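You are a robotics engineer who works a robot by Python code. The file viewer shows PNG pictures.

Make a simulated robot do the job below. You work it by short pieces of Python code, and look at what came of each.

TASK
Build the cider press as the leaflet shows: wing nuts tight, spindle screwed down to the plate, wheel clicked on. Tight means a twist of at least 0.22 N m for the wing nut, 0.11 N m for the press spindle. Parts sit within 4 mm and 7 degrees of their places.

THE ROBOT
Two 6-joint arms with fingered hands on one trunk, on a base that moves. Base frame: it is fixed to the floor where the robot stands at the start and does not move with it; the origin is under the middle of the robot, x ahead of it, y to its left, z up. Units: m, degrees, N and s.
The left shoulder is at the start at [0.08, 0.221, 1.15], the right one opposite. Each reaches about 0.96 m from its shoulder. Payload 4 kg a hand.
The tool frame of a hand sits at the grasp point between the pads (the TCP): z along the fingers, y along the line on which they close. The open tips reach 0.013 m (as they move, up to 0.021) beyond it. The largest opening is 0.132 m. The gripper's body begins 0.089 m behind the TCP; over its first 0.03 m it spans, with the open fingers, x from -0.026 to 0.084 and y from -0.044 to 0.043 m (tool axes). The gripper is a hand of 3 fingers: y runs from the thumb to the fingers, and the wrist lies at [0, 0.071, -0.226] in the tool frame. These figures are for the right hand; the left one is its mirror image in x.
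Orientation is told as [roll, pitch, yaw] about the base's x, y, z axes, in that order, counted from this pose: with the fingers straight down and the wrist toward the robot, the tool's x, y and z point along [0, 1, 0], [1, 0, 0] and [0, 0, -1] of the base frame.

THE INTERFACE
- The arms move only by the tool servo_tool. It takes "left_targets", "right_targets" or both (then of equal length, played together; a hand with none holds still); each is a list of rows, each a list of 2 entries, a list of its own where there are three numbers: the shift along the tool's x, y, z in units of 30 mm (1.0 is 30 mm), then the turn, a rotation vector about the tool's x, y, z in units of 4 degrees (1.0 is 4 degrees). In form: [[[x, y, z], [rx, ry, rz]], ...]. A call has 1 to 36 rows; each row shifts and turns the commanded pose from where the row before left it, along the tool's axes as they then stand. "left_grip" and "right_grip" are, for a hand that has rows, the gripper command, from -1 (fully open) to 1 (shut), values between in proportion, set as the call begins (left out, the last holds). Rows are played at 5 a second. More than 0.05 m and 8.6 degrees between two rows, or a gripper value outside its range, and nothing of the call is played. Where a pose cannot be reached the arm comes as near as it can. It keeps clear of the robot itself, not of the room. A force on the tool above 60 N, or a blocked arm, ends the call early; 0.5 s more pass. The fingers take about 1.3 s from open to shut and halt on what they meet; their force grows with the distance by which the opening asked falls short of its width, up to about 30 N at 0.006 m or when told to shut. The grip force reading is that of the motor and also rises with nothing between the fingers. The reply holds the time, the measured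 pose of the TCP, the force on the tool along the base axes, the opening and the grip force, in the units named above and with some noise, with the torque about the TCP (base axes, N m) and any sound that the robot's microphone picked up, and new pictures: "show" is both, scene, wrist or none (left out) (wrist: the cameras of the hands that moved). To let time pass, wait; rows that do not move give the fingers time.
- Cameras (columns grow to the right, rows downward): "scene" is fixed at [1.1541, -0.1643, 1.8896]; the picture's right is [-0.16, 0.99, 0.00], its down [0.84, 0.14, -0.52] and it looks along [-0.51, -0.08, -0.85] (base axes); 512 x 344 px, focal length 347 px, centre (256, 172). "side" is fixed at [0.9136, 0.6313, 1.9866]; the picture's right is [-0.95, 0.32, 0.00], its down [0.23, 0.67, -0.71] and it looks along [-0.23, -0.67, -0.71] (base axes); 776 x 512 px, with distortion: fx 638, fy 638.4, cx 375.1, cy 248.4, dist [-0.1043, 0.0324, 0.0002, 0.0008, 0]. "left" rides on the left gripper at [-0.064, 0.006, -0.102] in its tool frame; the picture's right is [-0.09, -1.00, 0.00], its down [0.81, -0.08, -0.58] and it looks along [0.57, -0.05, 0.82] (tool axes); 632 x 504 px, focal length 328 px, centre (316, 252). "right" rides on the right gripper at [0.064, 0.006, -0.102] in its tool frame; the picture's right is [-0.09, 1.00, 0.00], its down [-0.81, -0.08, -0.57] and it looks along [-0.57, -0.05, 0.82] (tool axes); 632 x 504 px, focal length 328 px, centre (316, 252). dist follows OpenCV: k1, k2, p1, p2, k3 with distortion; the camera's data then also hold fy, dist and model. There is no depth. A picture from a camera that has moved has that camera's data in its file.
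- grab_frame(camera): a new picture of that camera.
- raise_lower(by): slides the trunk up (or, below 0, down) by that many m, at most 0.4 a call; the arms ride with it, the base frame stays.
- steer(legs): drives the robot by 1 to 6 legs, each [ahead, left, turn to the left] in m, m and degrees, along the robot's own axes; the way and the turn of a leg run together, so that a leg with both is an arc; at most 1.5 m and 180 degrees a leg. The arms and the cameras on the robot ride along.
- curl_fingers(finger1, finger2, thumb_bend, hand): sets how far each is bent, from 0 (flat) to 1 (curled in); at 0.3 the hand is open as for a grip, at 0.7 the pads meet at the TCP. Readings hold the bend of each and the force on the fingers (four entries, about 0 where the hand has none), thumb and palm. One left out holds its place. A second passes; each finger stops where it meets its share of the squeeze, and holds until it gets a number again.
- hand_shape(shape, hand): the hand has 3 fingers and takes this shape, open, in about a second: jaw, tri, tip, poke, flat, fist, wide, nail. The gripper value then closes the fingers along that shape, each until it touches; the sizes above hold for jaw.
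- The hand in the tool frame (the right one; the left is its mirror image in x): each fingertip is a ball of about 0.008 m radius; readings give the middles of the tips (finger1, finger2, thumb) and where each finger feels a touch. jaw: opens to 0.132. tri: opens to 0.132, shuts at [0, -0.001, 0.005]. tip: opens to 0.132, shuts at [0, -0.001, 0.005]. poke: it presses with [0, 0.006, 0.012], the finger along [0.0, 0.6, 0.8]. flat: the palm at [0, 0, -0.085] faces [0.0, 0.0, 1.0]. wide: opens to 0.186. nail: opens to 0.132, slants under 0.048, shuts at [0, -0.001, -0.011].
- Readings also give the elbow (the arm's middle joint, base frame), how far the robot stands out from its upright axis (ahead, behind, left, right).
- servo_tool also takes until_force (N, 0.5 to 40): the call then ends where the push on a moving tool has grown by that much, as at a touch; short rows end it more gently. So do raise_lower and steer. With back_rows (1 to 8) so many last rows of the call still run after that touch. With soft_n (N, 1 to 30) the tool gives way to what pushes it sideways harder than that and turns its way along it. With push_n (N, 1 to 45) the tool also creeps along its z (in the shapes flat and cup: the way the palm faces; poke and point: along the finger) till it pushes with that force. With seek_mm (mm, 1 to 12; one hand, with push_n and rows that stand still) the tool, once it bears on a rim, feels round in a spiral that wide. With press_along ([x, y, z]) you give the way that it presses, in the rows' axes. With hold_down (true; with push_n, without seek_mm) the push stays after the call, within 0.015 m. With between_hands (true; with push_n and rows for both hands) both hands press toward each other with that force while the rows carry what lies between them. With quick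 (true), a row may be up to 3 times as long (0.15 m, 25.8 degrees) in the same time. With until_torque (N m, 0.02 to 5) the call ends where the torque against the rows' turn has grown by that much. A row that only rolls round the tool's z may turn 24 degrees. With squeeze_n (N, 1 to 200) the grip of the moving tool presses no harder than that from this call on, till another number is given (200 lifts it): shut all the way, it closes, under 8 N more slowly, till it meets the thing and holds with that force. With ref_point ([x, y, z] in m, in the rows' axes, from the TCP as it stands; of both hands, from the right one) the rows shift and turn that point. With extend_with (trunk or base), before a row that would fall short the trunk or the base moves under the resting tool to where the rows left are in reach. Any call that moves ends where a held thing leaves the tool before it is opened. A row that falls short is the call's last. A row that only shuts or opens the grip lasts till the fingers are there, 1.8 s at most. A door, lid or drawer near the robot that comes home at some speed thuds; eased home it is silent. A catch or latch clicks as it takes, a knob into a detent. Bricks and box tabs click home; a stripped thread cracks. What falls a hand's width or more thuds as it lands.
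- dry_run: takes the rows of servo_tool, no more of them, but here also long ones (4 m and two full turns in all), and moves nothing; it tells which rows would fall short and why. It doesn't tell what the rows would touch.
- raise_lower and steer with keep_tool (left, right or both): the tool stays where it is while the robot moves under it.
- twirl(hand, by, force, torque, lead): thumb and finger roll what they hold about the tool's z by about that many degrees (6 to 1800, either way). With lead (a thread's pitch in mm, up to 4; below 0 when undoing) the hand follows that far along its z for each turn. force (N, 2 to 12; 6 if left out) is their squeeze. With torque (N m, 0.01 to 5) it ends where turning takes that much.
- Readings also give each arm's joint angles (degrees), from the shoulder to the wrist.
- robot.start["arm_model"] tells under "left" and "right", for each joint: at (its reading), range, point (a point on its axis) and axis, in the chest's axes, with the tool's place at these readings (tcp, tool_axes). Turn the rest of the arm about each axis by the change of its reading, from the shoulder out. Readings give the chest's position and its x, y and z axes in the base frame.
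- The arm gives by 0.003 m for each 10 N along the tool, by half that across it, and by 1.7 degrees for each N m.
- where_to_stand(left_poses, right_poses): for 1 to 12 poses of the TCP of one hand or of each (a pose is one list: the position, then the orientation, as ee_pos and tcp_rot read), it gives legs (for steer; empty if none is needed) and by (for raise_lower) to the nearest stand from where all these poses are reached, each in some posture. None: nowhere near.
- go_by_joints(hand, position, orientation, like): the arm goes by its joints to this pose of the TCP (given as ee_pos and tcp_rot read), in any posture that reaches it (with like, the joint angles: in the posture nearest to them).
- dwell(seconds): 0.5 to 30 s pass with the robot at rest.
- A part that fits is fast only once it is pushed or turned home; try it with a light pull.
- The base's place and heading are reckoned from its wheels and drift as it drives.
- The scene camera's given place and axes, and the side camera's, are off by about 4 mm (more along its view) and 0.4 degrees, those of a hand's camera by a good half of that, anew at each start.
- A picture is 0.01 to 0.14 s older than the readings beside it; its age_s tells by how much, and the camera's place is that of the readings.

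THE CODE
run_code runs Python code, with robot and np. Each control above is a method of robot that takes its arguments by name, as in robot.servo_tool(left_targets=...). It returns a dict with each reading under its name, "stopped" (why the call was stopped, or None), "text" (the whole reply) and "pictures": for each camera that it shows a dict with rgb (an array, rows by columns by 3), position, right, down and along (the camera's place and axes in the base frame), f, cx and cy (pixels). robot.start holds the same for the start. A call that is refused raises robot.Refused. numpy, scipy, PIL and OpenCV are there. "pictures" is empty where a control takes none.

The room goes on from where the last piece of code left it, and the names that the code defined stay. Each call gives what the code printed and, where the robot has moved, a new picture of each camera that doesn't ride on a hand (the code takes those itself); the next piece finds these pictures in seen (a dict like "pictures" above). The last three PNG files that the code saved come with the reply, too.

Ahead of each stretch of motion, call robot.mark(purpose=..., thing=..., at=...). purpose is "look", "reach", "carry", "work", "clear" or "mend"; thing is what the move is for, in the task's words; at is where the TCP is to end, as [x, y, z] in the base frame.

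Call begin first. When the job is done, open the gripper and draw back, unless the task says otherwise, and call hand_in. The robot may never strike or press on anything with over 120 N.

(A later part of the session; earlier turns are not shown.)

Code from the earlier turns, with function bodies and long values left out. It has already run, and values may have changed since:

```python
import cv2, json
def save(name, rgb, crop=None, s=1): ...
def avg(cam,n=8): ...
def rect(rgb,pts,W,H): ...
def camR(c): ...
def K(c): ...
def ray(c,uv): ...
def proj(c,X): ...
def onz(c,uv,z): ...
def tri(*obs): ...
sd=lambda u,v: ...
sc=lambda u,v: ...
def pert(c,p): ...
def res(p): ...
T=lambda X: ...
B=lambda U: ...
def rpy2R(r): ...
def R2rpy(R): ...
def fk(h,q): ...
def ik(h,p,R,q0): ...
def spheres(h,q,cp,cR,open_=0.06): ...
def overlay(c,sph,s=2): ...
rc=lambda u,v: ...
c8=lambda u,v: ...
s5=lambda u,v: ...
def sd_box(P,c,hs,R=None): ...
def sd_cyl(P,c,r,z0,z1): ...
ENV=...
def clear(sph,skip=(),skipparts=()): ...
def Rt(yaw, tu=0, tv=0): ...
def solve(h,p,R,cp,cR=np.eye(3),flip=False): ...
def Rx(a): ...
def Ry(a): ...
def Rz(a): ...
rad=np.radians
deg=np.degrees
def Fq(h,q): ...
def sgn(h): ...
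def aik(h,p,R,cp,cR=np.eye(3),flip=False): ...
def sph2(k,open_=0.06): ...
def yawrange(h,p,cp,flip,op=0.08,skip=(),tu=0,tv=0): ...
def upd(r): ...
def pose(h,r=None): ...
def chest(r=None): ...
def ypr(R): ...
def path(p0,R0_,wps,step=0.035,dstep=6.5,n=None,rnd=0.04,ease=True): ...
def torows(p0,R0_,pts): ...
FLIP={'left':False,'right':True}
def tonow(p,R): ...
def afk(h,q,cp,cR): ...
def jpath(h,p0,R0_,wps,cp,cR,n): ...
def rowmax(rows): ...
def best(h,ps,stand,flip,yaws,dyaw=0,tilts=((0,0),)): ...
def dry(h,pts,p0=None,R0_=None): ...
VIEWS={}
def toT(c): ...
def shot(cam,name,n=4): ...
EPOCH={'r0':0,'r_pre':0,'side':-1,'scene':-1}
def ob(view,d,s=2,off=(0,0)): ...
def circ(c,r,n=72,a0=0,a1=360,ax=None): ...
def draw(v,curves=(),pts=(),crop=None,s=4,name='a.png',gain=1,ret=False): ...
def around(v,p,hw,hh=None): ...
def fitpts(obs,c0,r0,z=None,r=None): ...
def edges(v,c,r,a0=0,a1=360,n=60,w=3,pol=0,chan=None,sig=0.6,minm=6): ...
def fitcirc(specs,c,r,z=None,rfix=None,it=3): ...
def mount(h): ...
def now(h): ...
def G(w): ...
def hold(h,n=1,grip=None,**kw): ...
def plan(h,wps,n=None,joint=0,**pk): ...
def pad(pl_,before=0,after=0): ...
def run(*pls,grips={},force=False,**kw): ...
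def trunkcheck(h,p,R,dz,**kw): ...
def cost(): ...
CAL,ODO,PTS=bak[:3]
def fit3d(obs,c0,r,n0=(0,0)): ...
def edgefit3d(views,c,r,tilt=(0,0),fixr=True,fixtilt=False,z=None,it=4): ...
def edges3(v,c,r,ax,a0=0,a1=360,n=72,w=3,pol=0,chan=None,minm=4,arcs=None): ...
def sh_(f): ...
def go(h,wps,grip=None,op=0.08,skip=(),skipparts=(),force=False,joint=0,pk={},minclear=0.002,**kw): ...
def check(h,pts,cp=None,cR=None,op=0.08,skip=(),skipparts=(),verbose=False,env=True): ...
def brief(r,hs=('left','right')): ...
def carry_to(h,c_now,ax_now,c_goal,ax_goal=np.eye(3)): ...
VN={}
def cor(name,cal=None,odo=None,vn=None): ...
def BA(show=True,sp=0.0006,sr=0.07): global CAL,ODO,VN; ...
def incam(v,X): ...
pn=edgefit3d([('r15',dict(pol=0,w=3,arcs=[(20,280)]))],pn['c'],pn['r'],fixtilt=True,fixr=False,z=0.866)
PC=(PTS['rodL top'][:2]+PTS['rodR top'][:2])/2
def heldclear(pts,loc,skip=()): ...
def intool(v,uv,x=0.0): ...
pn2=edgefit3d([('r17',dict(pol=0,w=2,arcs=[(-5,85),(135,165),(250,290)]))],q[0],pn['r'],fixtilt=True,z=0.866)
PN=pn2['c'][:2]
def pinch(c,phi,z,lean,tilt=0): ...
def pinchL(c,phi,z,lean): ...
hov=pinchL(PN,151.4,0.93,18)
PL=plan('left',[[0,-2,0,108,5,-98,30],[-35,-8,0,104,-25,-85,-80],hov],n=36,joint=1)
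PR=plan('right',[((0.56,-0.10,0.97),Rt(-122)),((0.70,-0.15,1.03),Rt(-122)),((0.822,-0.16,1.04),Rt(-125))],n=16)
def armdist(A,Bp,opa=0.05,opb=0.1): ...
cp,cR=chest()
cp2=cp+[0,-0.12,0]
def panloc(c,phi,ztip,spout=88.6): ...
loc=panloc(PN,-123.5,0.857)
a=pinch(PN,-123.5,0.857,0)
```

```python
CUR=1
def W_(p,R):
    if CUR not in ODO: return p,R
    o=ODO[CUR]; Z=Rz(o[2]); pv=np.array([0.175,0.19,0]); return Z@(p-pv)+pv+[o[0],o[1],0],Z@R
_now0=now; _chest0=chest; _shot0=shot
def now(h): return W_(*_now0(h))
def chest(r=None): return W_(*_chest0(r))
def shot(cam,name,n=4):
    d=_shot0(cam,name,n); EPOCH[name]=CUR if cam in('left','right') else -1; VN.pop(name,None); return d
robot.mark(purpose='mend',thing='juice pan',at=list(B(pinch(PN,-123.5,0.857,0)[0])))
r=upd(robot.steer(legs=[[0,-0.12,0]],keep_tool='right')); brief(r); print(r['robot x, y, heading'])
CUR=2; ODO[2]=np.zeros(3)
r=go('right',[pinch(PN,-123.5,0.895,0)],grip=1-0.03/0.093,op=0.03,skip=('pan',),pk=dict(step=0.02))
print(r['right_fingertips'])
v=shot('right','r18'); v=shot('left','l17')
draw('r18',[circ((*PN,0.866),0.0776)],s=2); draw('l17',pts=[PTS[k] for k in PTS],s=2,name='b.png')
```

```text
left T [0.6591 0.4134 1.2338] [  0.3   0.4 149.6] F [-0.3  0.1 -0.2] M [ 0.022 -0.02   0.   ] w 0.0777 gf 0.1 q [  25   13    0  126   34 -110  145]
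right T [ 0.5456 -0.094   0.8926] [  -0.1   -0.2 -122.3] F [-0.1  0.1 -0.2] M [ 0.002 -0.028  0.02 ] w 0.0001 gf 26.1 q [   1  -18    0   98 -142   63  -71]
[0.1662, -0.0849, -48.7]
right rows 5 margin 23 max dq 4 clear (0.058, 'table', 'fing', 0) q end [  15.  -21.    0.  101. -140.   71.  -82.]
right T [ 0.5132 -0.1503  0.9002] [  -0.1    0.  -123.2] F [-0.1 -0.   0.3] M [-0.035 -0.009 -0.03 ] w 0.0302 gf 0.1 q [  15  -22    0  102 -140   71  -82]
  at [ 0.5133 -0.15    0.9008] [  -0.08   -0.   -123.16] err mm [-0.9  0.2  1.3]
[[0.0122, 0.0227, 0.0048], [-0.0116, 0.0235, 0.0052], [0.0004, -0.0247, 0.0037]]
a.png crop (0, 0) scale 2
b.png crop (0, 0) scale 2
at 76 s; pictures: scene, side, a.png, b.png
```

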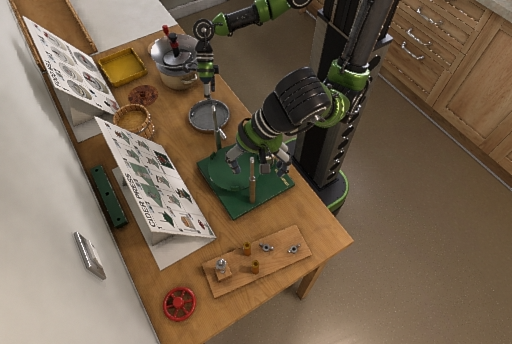

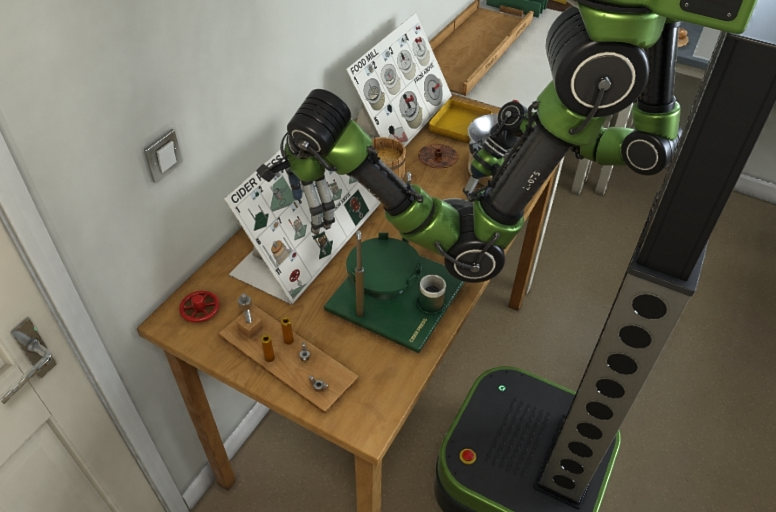

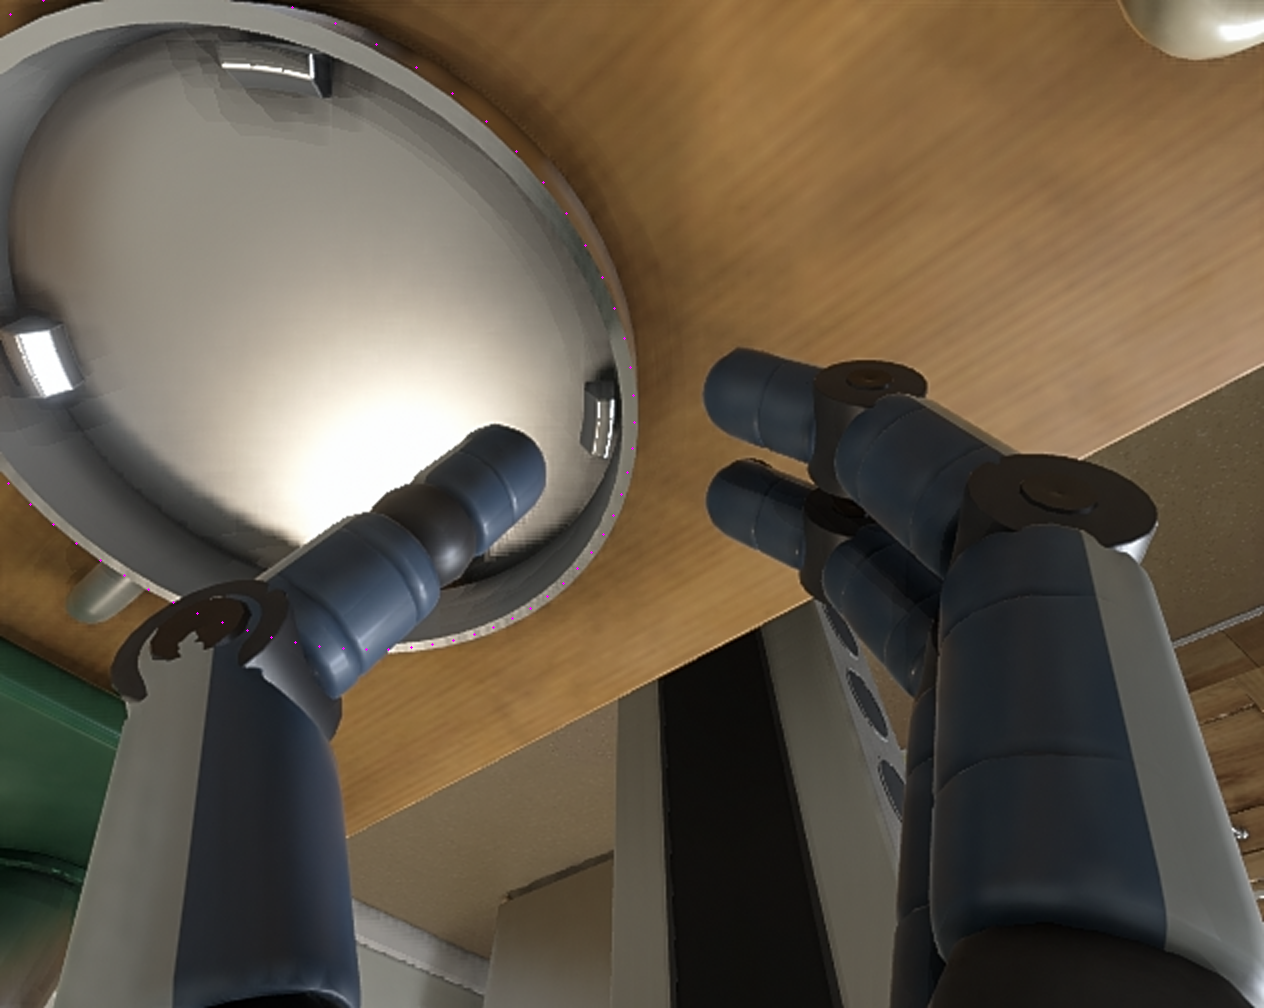

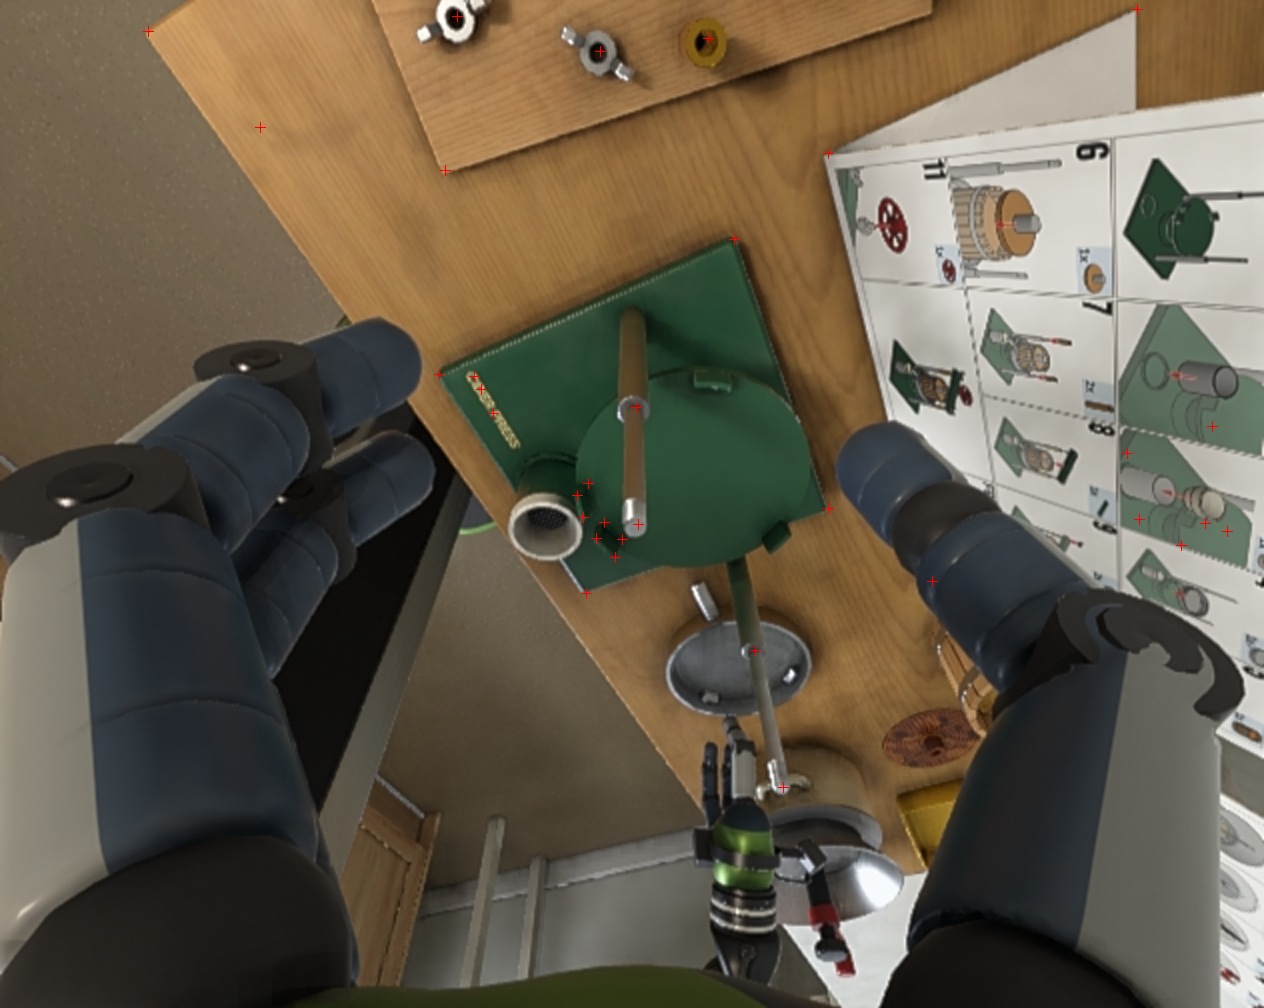

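```python
ob('l17',{'table corner FL':(148,33),'board c1':(445,172),'nut2':(456,19),'nut1':(598,52),'sleeve1 top':(706,41),'leaf foot':(1136,11),'rodL top':(635,526),'rodL shoulder':(633,409),'rodR shoulder':(752,652),'base FR':(585,595),'base BR':(826,510),'txt C':(473,378)})
BA(show=['rodL top','rodR top','rodL shoulder','rodR shoulder'])
def leafrect(v,W=1500):
    c=cor(v); a,b,d=PTS['leaf TL'],PTS['leaf TR'],PTS['leaf BL']; H=int(W*0.7)
    xs,ys=np.meshgrid(np.linspace(0,1,W),np.linspace(0,1,H)); X=a+xs[...,None]*(b-a)+ys[...,None]*(d-a)
    uv=proj(c,X.reshape(-1,3)).reshape(H,W,2).astype(np.float32)-.5
    return np.clip(cv2.remap(c['rgb'].astype(np.float32),uv[...,0],uv[...,1],cv2.INTER_LANCZOS4),0,255)
save('b.png',leafrect('l17')); save('c.png',leafrect('r1'))
pn2=edgefit3d([('r18',dict(pol=0,w=3,arcs=[(60,95),(165,240),(320,360)]))],(*PN,0.866),pn['r'],fixtilt=True,z=0.866); print(sh_(pn2)); PN=pn2['c'][:2]
r=go('right',[pinch(PN,-122.5,0.8565,0)],op=0.03,skip=('pan',),pk=dict(step=0.015))
r=hold('right',1,grip=1,squeeze_n=200); print(r['right_finger forces'],r['right_fingertips'])
v=shot('right','r19'); draw('r19',[circ((*PN,0.866),0.0776)],s=2)
```

```text
left [-2.2  1.5 -1.5] [-0.03 -0.02  0.39] sd [0.6 0.8 1. ]
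right [ 1.6 -1.5  1.7] [-0.    0.14 -0.16] sd [0.5 0.9 1. ]
side [ 2.5  1.2 -4. ] [-0.15 -0.25 -0.02] sd [3.1 3.2 2.4]
scene [ 3.7 -0.2  0.2] [ 0.   -0.4   0.05] sd [2.8 3.  2.1]
odo {0: (array([1. , 1.6]), np.float64(-0.4)), 2: (array([ 1.8, -0.2]), np.float64(0.03))}
view shifts {'l1': [0.1, -0.2, 0.3], 'l17': [0.0, -0.0, -0.1], 'l2': [0.1, 0.3, -0.2], 'l4': [-0.3, 0.1, -0.6], 'l5': [0.4, 0.1, 0.7], 'l6': [0.1, 0.3, -0.4], 'l7': [-0.4, -0.2, 0.0], 'l9': [-0.1, 0.1, 0.5], 'r0': [-0.0, -0.1, 0.0], 'r1': [-0.1, 0.2, 0.3], 'r14': [0.3, -0.5, -0.2], 'r15': [-0.0, -0.0, 0.0], 'r2': [-0.5, -0.3, -0.0], 'r3': [-0.1, 0.0, -0.1], 'r4': [-0.2, -0.3, -0.2], 'r6': [0.3, 0.5, 0.1], 'r7': [0.3, -0.0, -0.2], 'r_pre': [0.2, 0.1, 0.0]}
rodL top [0.6146 0.3166 1.1162] [0.5 0.6 1.3] {'side': 0.3, 'scene': 0.2, 'r_pre': 0.3, 'l6': 0.2, 'l17': 0.2}
rodR top [0.6116 0.1009 1.1162] [0.6 0.6 1.3] {'side': 0.7, 'scene': 0.3, 'r1': 0.0}
rodL shoulder [0.6145 0.3167 1.0079] [0.5 0.6 1.3] {'side': 0.1, 'scene': 0.1, 'r_pre': 0.1, 'r1': 0.7, 'l6': 0.3, 'l9': 0.5, 'l17': 0.3}
rodR shoulder [0.6116 0.1009 1.0079] [0.6 0.6 1.3] {'r_pre': 0.3, 'r1': 0.4, 'l6': 0.4, 'r2': 0.2, 'l9': 0.4, 'l17': 0.7}
{'c': array([ 0.5562, -0.0868,  0.866 ]), 'tilt': array([0., 0.]), 'r': 0.07756, 'rms': 0.1, 'n': [23]}
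right rows 5 margin 24 max dq 2 clear (0.027, 'table', 'fing', 4) q end [  15.  -19.    0.   93. -138.   67.  -87.]
right T [ 0.5132 -0.1524  0.8599] [  -0.2   -0.1 -122.7] F [ 0.  -0.7 -0.4] M [0.013 0.015 0.01 ] w 0.0302 gf 0.0 q [  15  -19    0   93 -138   67  -87]
  at [ 0.5149 -0.1511  0.8596] [  -0.32   -0.02 -122.6 ] err mm [-0.6 -0.5 -1.4]
right T [ 0.5145 -0.1516  0.8601] [  -0.3   -0.1 -122.7] F [-0.3 -0.2 -0.5] M [-0.061  0.067 -0.01 ] w 0.0 gf 29.5 q [  15  -19    0   93 -138   67  -87]
[12.5, 15.4, 0.0, 0.0, 28.3, 0.0] [[0.0127, 0.0069, 0.003], [-0.0117, 0.0072, 0.0052], [0.0003, -0.0054, 0.0031]]
a.png crop (0, 0) scale 2
at 80 s; pictures: scene, side, b.png, c.png, a.png
```

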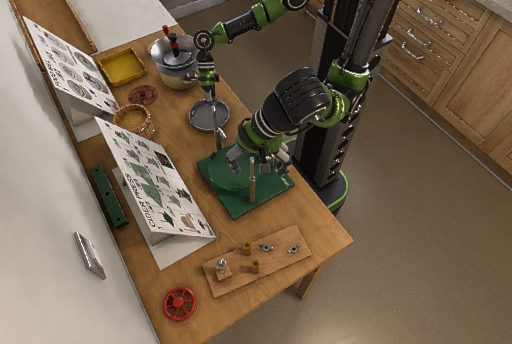

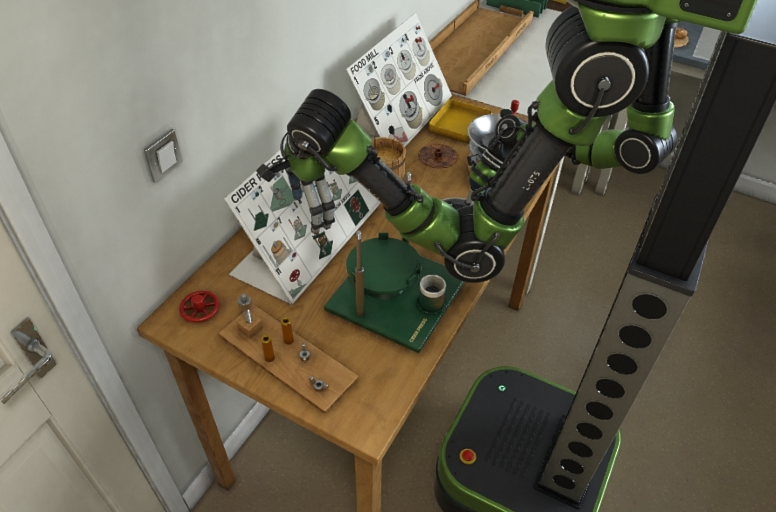

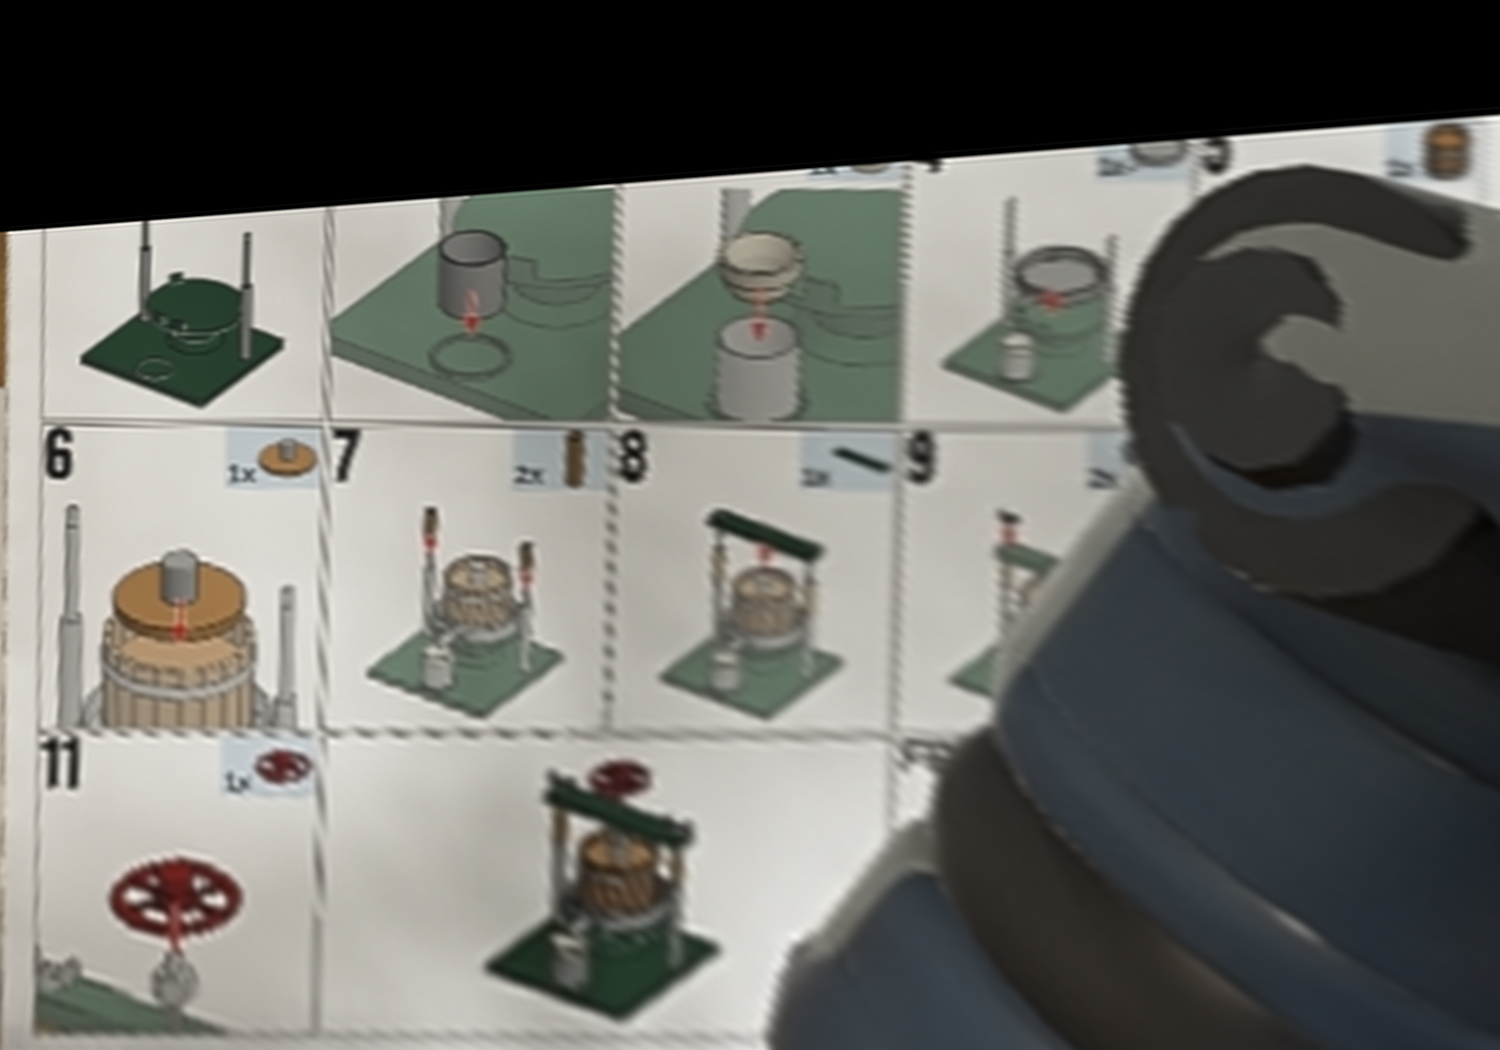

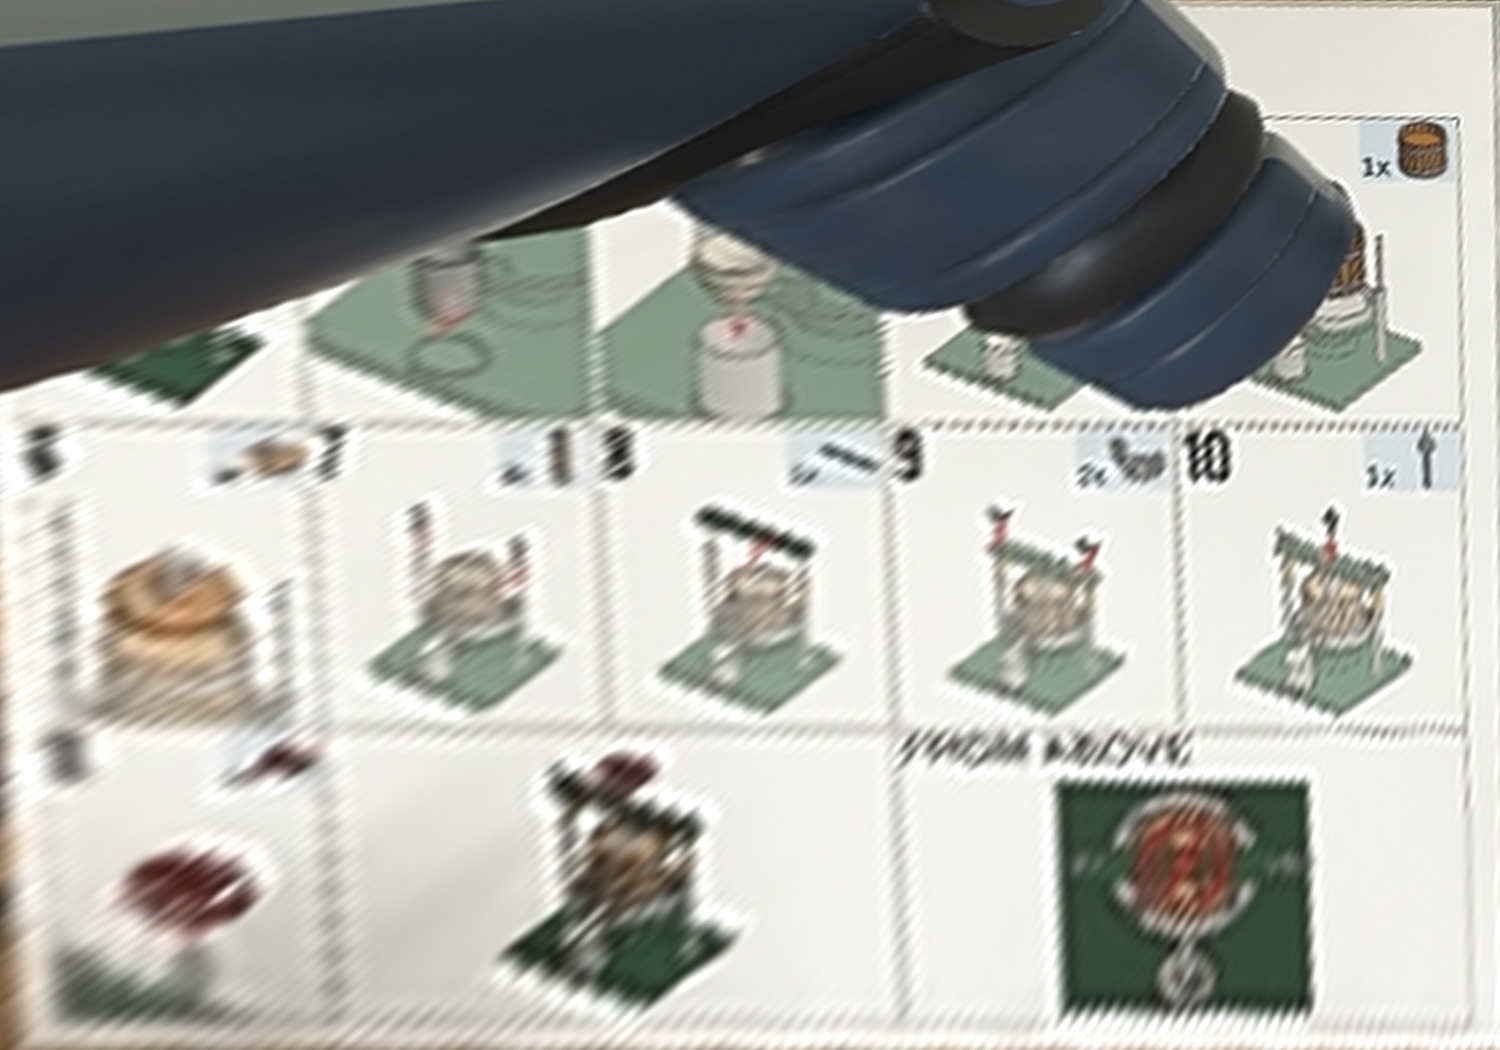

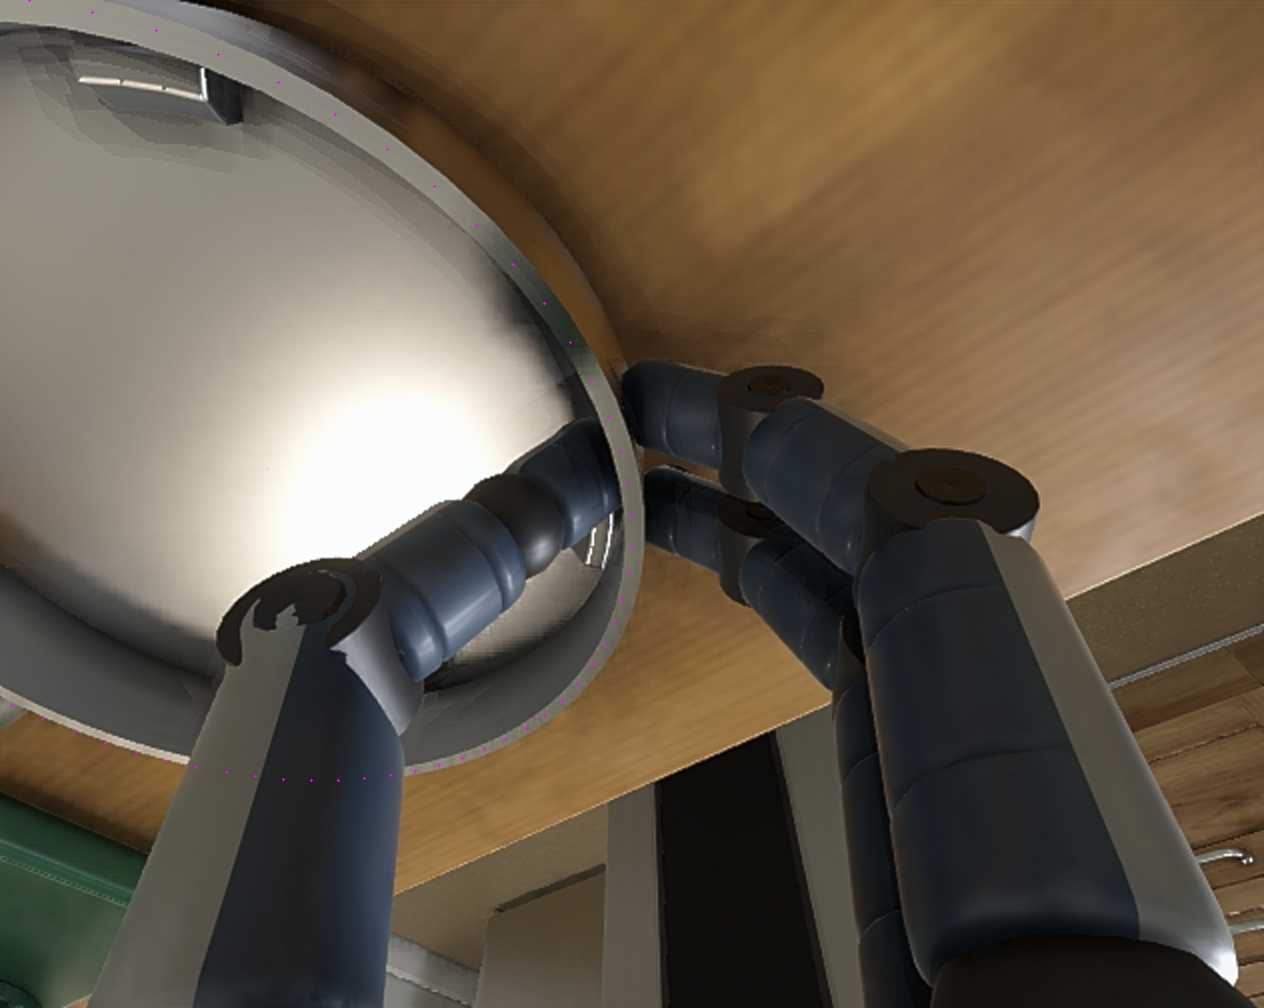

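```python
robot.mark(purpose='carry',thing='juice pan',at=list(B(pinch(PC,-32,0.946,0)[0])))
p,R=now('right')
r=go('right',[(p+[0,0,0.045],R)],op=0.004,skip=('pan',),pk=dict(step=0.01))
print(r['right_finger forces'],r['right_fingertips'])
v=shot('right','r20'); v=shot('left','l18')
draw('r20',[circ((*PN,0.911),0.0776)],s=2); draw('l18',[circ((*PN,0.911),0.0776)],crop=(310,270,430,400),s=8,name='b.png')
```

```text
right rows 7 margin 24 max dq 2 clear (0.031, 'table', 'fing', 0) q end [  15.  -21.    0.  102. -140.   73.  -82.]
right T [ 0.5151 -0.1525  0.906 ] [   0.    -0.1 -122.7] F [-0.1  0.3 -2.1] M [-0.111  0.085  0.02 ] w 0.0 gf 29.8 q [  15  -22    0  103 -140   72  -82]
  at [ 0.5182 -0.1523  0.9058] [   0.2    -0.16 -122.71] err mm [1.7 0.3 0.2]
[14.1, 16.7, 0.0, 0.0, 31.5, 0.0] [[0.0122, 0.0059, 0.0037], [-0.0124, 0.0056, 0.0046], [-0.0002, -0.0067, 0.0039]]
a.png crop (0, 0) scale 2
b.png crop (310, 270) scale 8
at 82 s; pictures: scene, side, a.png, b.png
```

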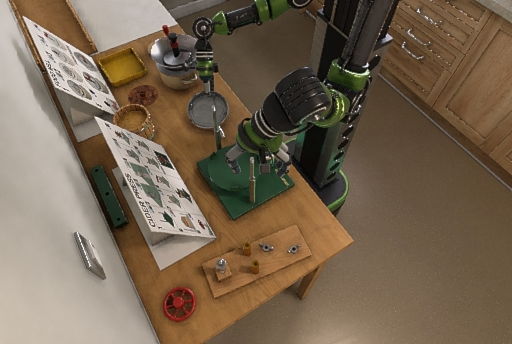

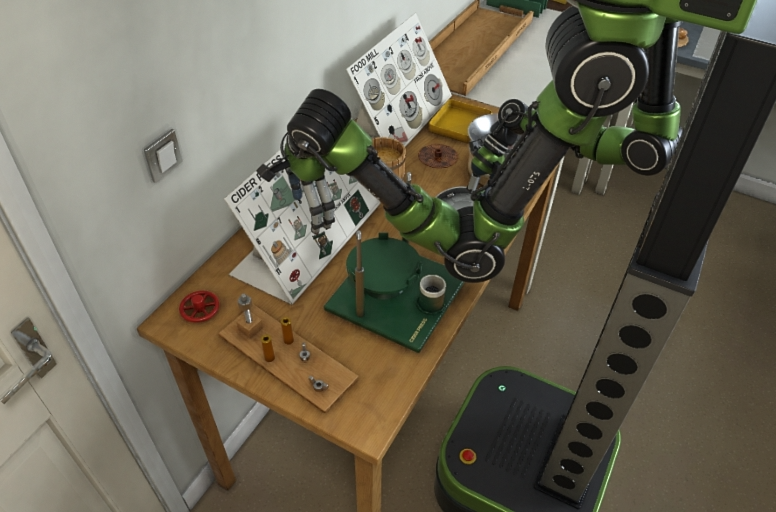

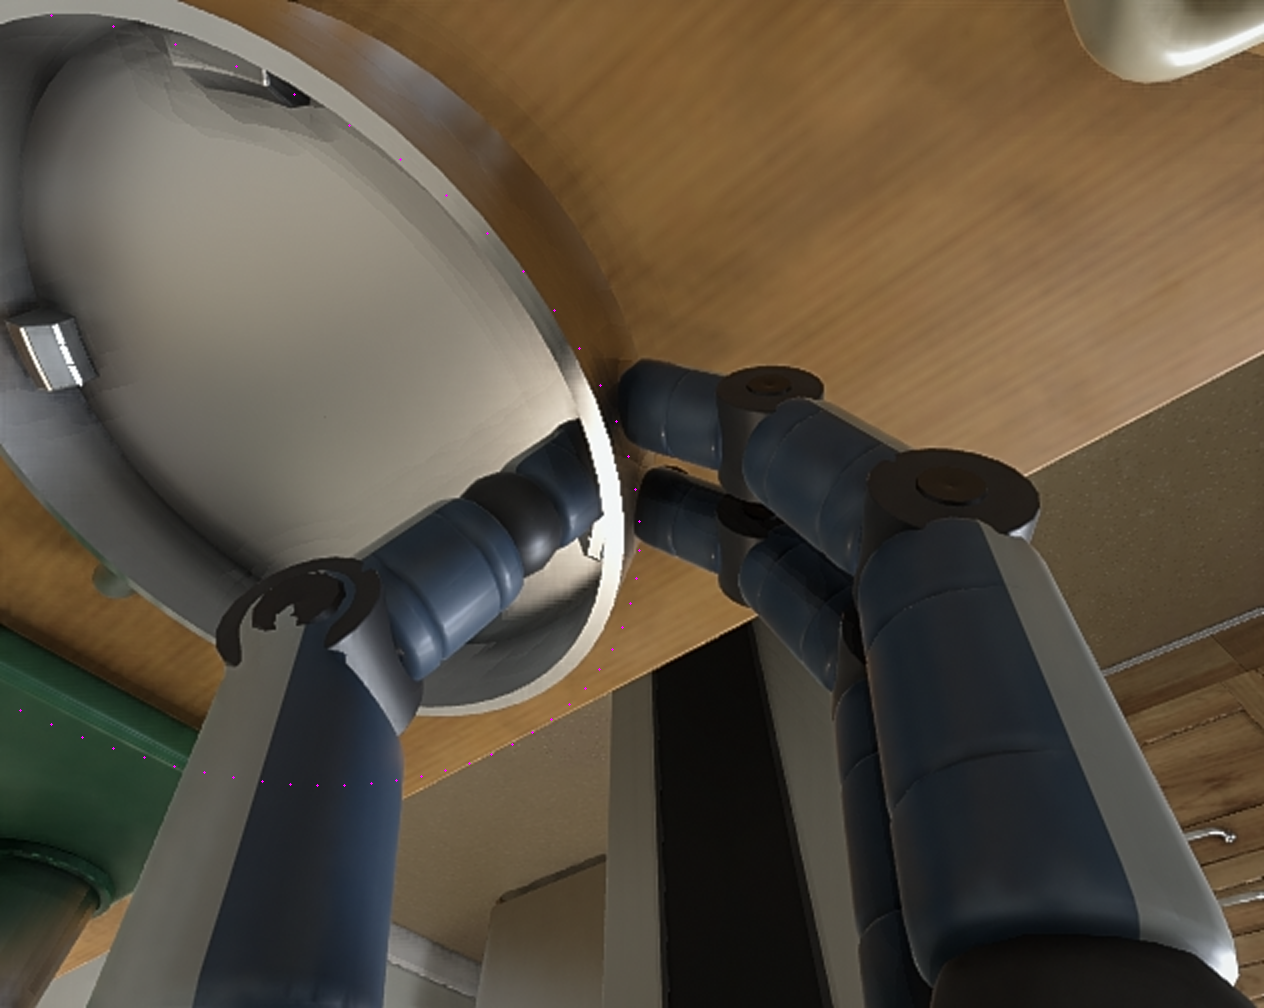

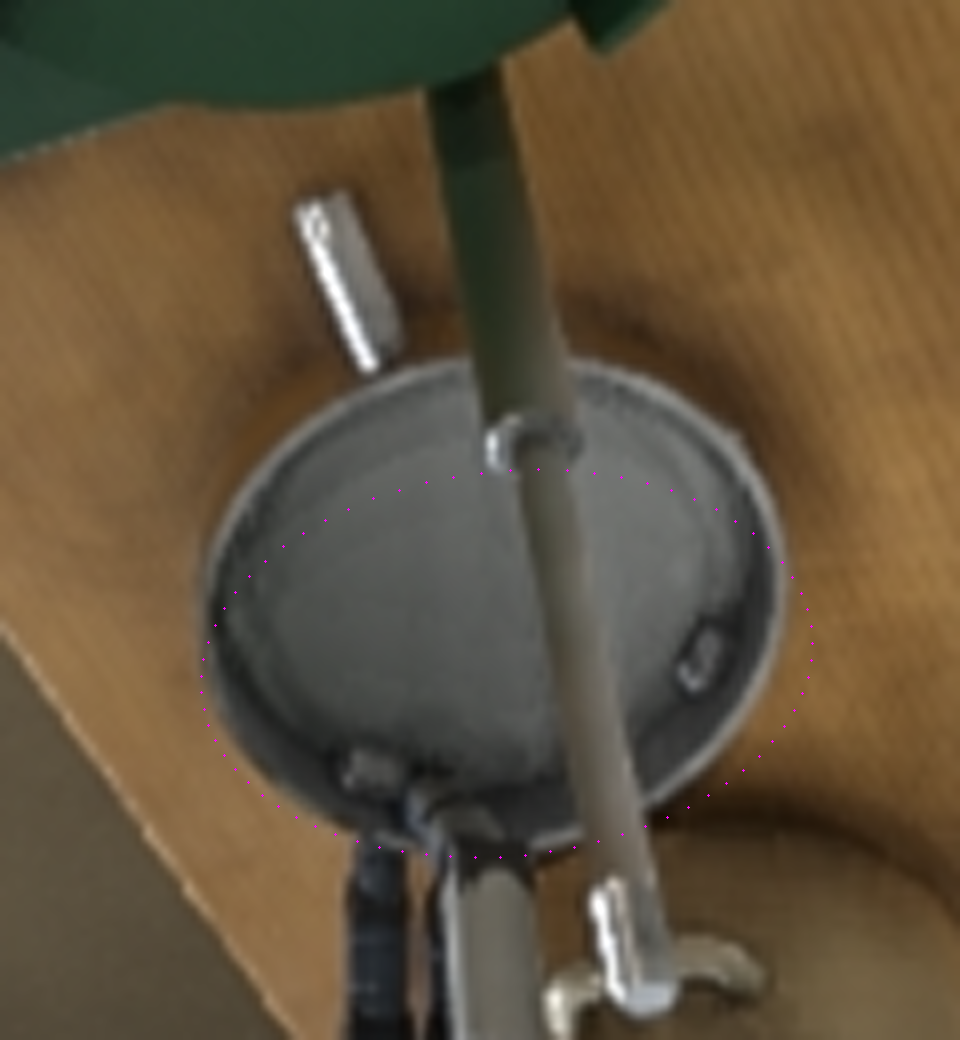

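```python
o20=np.array([(230,0),(400,128),(510,255),(590,395),(624,520),(610,630),(550,692),(450,716),(150,600),(60,520),(5,460)])/2
o18=np.array([(197,610),(290,420),(460,355),(640,368),(790,570),(735,740),(240,760)])/8+(310,270)
f=fit3d([('r20',o20),('l18',o18)],(0.556,-0.087,0.89),0.0776,(-0.25,0.16)); print(f[0],f[2:])
f=edgefit3d([('r20',dict(pol=0,w=2,arcs=[(60,100),(180,330)])),('l18',dict(pol=-1,w=2,arcs=[(0,60),(100,230),(300,360)]))],f[0],0.0776,rad(f[2])); print(sh_(f))
n=f['ax'][:,2]; print('tilt',deg(np.arccos(n[2])),'toward',deg(np.arctan2(n[1],n[0])),'lowest',circ(f['c']-n*0.026,0.0776,ax=f['ax'])[:,2].min())
draw('r20',[circ(f['c'],0.0776,ax=f['ax'])],s=2); draw('l18',[circ(f['c'],0.0776,ax=f['ax']),circ(f['c']-n*0.026,0.0776,ax=f['ax'])],crop=(310,270,430,400),s=8,name='b.png')
```

```text
[ 0.5605 -0.0908  0.8938] (array([-14.6,   8.9]), np.float64(2.05))
{'c': array([ 0.5593, -0.0897,  0.8918]), 'tilt': array([-14.4,   8.3]), 'r': 0.0776, 'rms': 0.2, 'n': [28, 19]}
tilt 16.587505199365793 toward 60.02983941372242 lowest 0.8447359667084033
a.png crop (0, 0) scale 2
b.png crop (310, 270) scale 8
at 82 s; pictures: a.png, b.png
```

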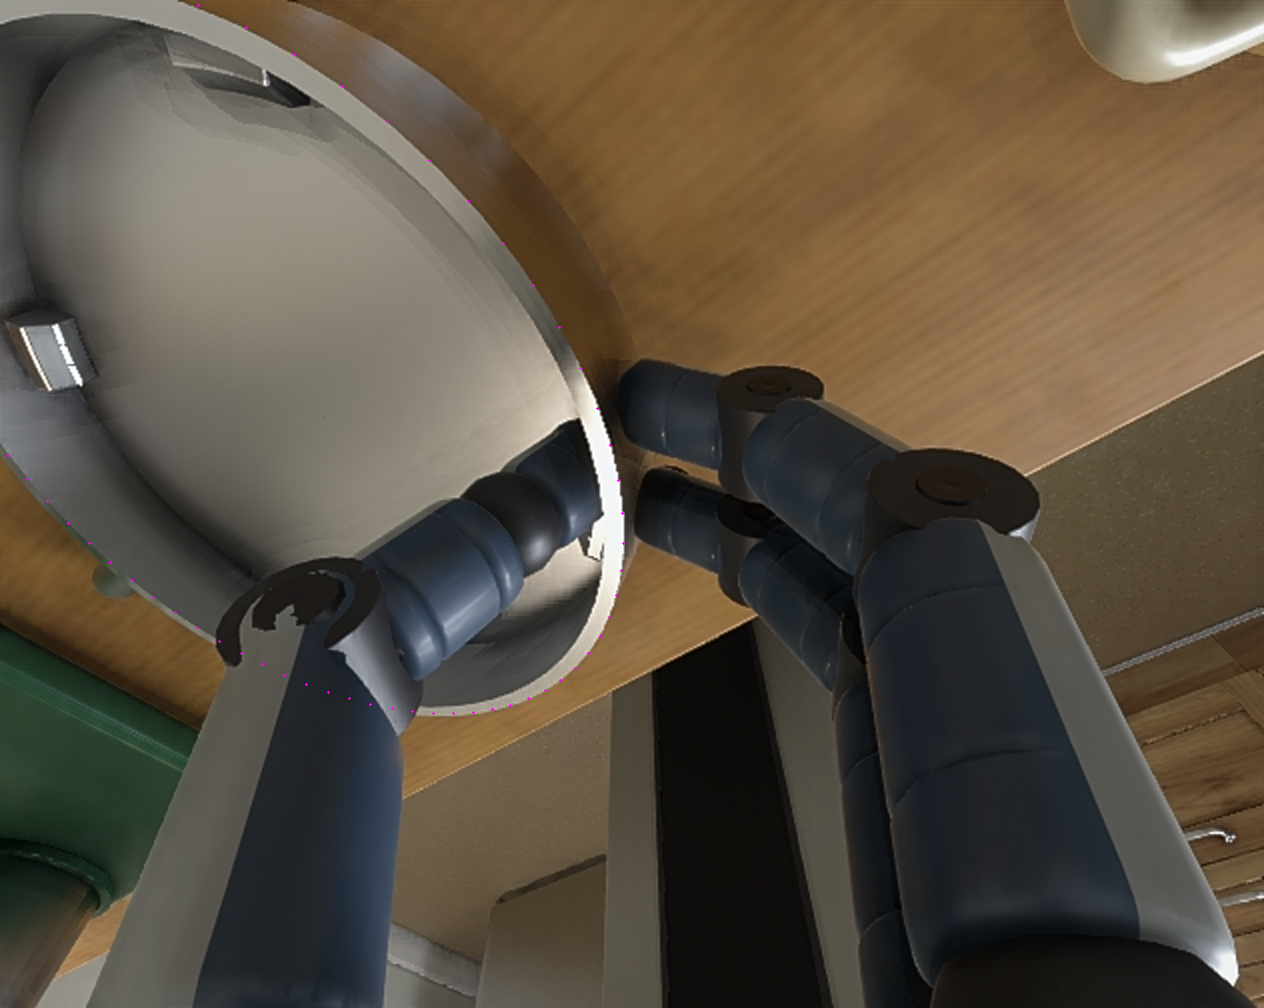

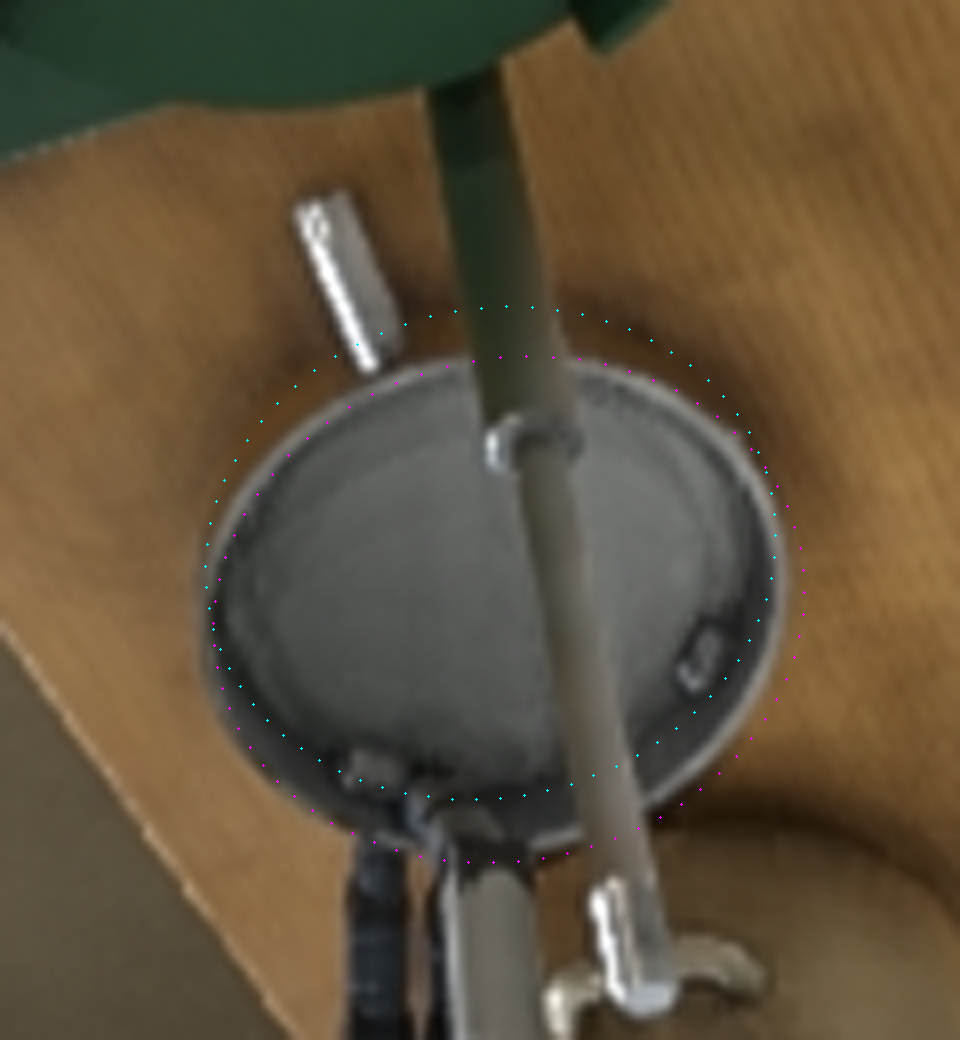

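```python
cp,cR=chest()
for dz in (0,-0.04,-0.08):
  for tilt in (6,12,18):
    s=''
    for z in (0.946,0.975,1.0):
        a=pinch(PC,-32,z,0,tilt); k=aik('right',*a,cp+[0,0,dz],cR,True); s+=f" | {k['q'].round()[[1,3,4,5]]} {clear(sph2(k,0.02),skip=('ped','pan'))[0]}" if k else ' | none'
    print(dz,tilt,s)
```

```text
0 6  | [  37.   35. -141.   98.] 0.049 | [  34.   46. -140.  103.] 0.049 | [  33.   53. -139.  108.] 0.052
0 12  | none | [  39.   36. -137.  104.] 0.055 | [  36.   45. -135.  108.] 0.057
0 18  | none | none | [  41.   33. -132.  108.] 0.063
-0.04 6  | [  33.   49. -140.  105.] 0.04 | [  32.   56. -139.  110.] 0.049 | [  32.   61. -137.  113.] 0.052
-0.04 12  | [  37.   40. -136.  106.] 0.05 | [  35.   49. -134.  111.] 0.055 | [  34.   55. -133.  114.] 0.057
-0.04 18  | [  44.   24. -133.  104.] 0.063 | [  39.   39. -131.  111.] 0.063 | [  37.   47. -129.  115.] 0.063
-0.08 6  | [  32.   58. -138.  111.] 0.025 | [  31.   64. -137.  115.] 0.037 | [  31.   68. -135.  118.] 0.05
-0.08 12  | [  35.   52. -134.  112.] 0.034 | [  34.   58. -132.  116.] 0.045 | [  34.   62. -130.  119.] 0.055
-0.08 18  | [  38.   43. -130.  113.] 0.047 | [  37.   51. -128.  116.] 0.054 | [  36.   56. -126.  119.] 0.061
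at 82 s; pictures: none, as the robot has not moved
```

```python
r=go('right',[pinch(PN+[0.01,0],-122.5,0.93,0,12),pinch((0.60,-0.08),-122.5,0.995,0,15)],op=0.004,skip=('pan',),pk=dict(step=0.016,dstep=3,rnd=0.02))
print(r['right_finger forces'],r['right_fingertips'])
v=shot('right','r21'); v=shot('left','l19')
def rel(v):
    mp,mR=mount(VIEWS[v]['cam']); c=cor(v,cal={k:np.zeros(6) for k in CAL}); R=camR(c).T@mR; return c['position']-R@mp,R
def moved(f,v0,v1):
    p0,R0_=rel(v0); p1,R1=rel(v1); Q=R1@R0_.T; ax=Q@f['ax']; n=ax[:,2]
    rv=np.cross([0,0,1],n); rv=rv/max(np.linalg.norm(rv),1e-9)*np.arccos(np.clip(n[2],-1,1))
    return p1+Q@(f['c']-p0),rv[:2]
c0,t0_=moved(f,'r20','r21')
f1=edgefit3d([('r21',dict(pol=0,w=8,arcs=[(60,100),(180,330)]))],c0,0.0776,t0_,it=3)
f1=edgefit3d([('r21',dict(pol=0,w=2,arcs=[(60,100),(180,330)]))],f1['c'],0.0776,rad(f1['tilt']),it=3); print(c0,deg(t0_),sh_(f1))
draw('r21',[circ(f1['c'],0.0776,ax=f1['ax'])],s=2); draw('l19',[circ(f1['c'],0.0776,ax=f1['ax'])],crop=(310,270,470,430),s=6,name='b.png')
```

```text
right rows 11 margin 25 max dq 3 clear (0.063, 'mill', 'cam', 0) q end [  23.  -19.    0.  112. -126.   84.  -81.]
right T [ 0.5571 -0.1456  0.9992] [  -0.3   15.2 -122.8] F [-0.5  0.  -3. ] M [-0.205  0.115  0.02 ] w 0.0 gf 29.9 q [  24  -20    0  113 -125   85  -82]
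  at [ 0.559  -0.1456  0.9998] [  -0.34   15.24 -122.76] err mm [ 0.3 -0.7  0.5]
[15.0, 16.9, 0.1, 0.1, 31.8, 0.1] [[0.0126, 0.0071, 0.0042], [-0.0124, 0.0056, 0.0046], [0.0001, -0.0077, 0.0045]]
[ 0.6006 -0.0821  1.0062] [-1.1324  0.4102] {'c': array([ 0.603 , -0.0808,  1.0022]), 'tilt': array([-2.9, -0.9]), 'r': 0.0776, 'rms': 0.28, 'n': [22]}
a.png crop (0, 0) scale 2
b.png crop (310, 270) scale 6
at 85 s; pictures: scene, side, a.png, b.png
```

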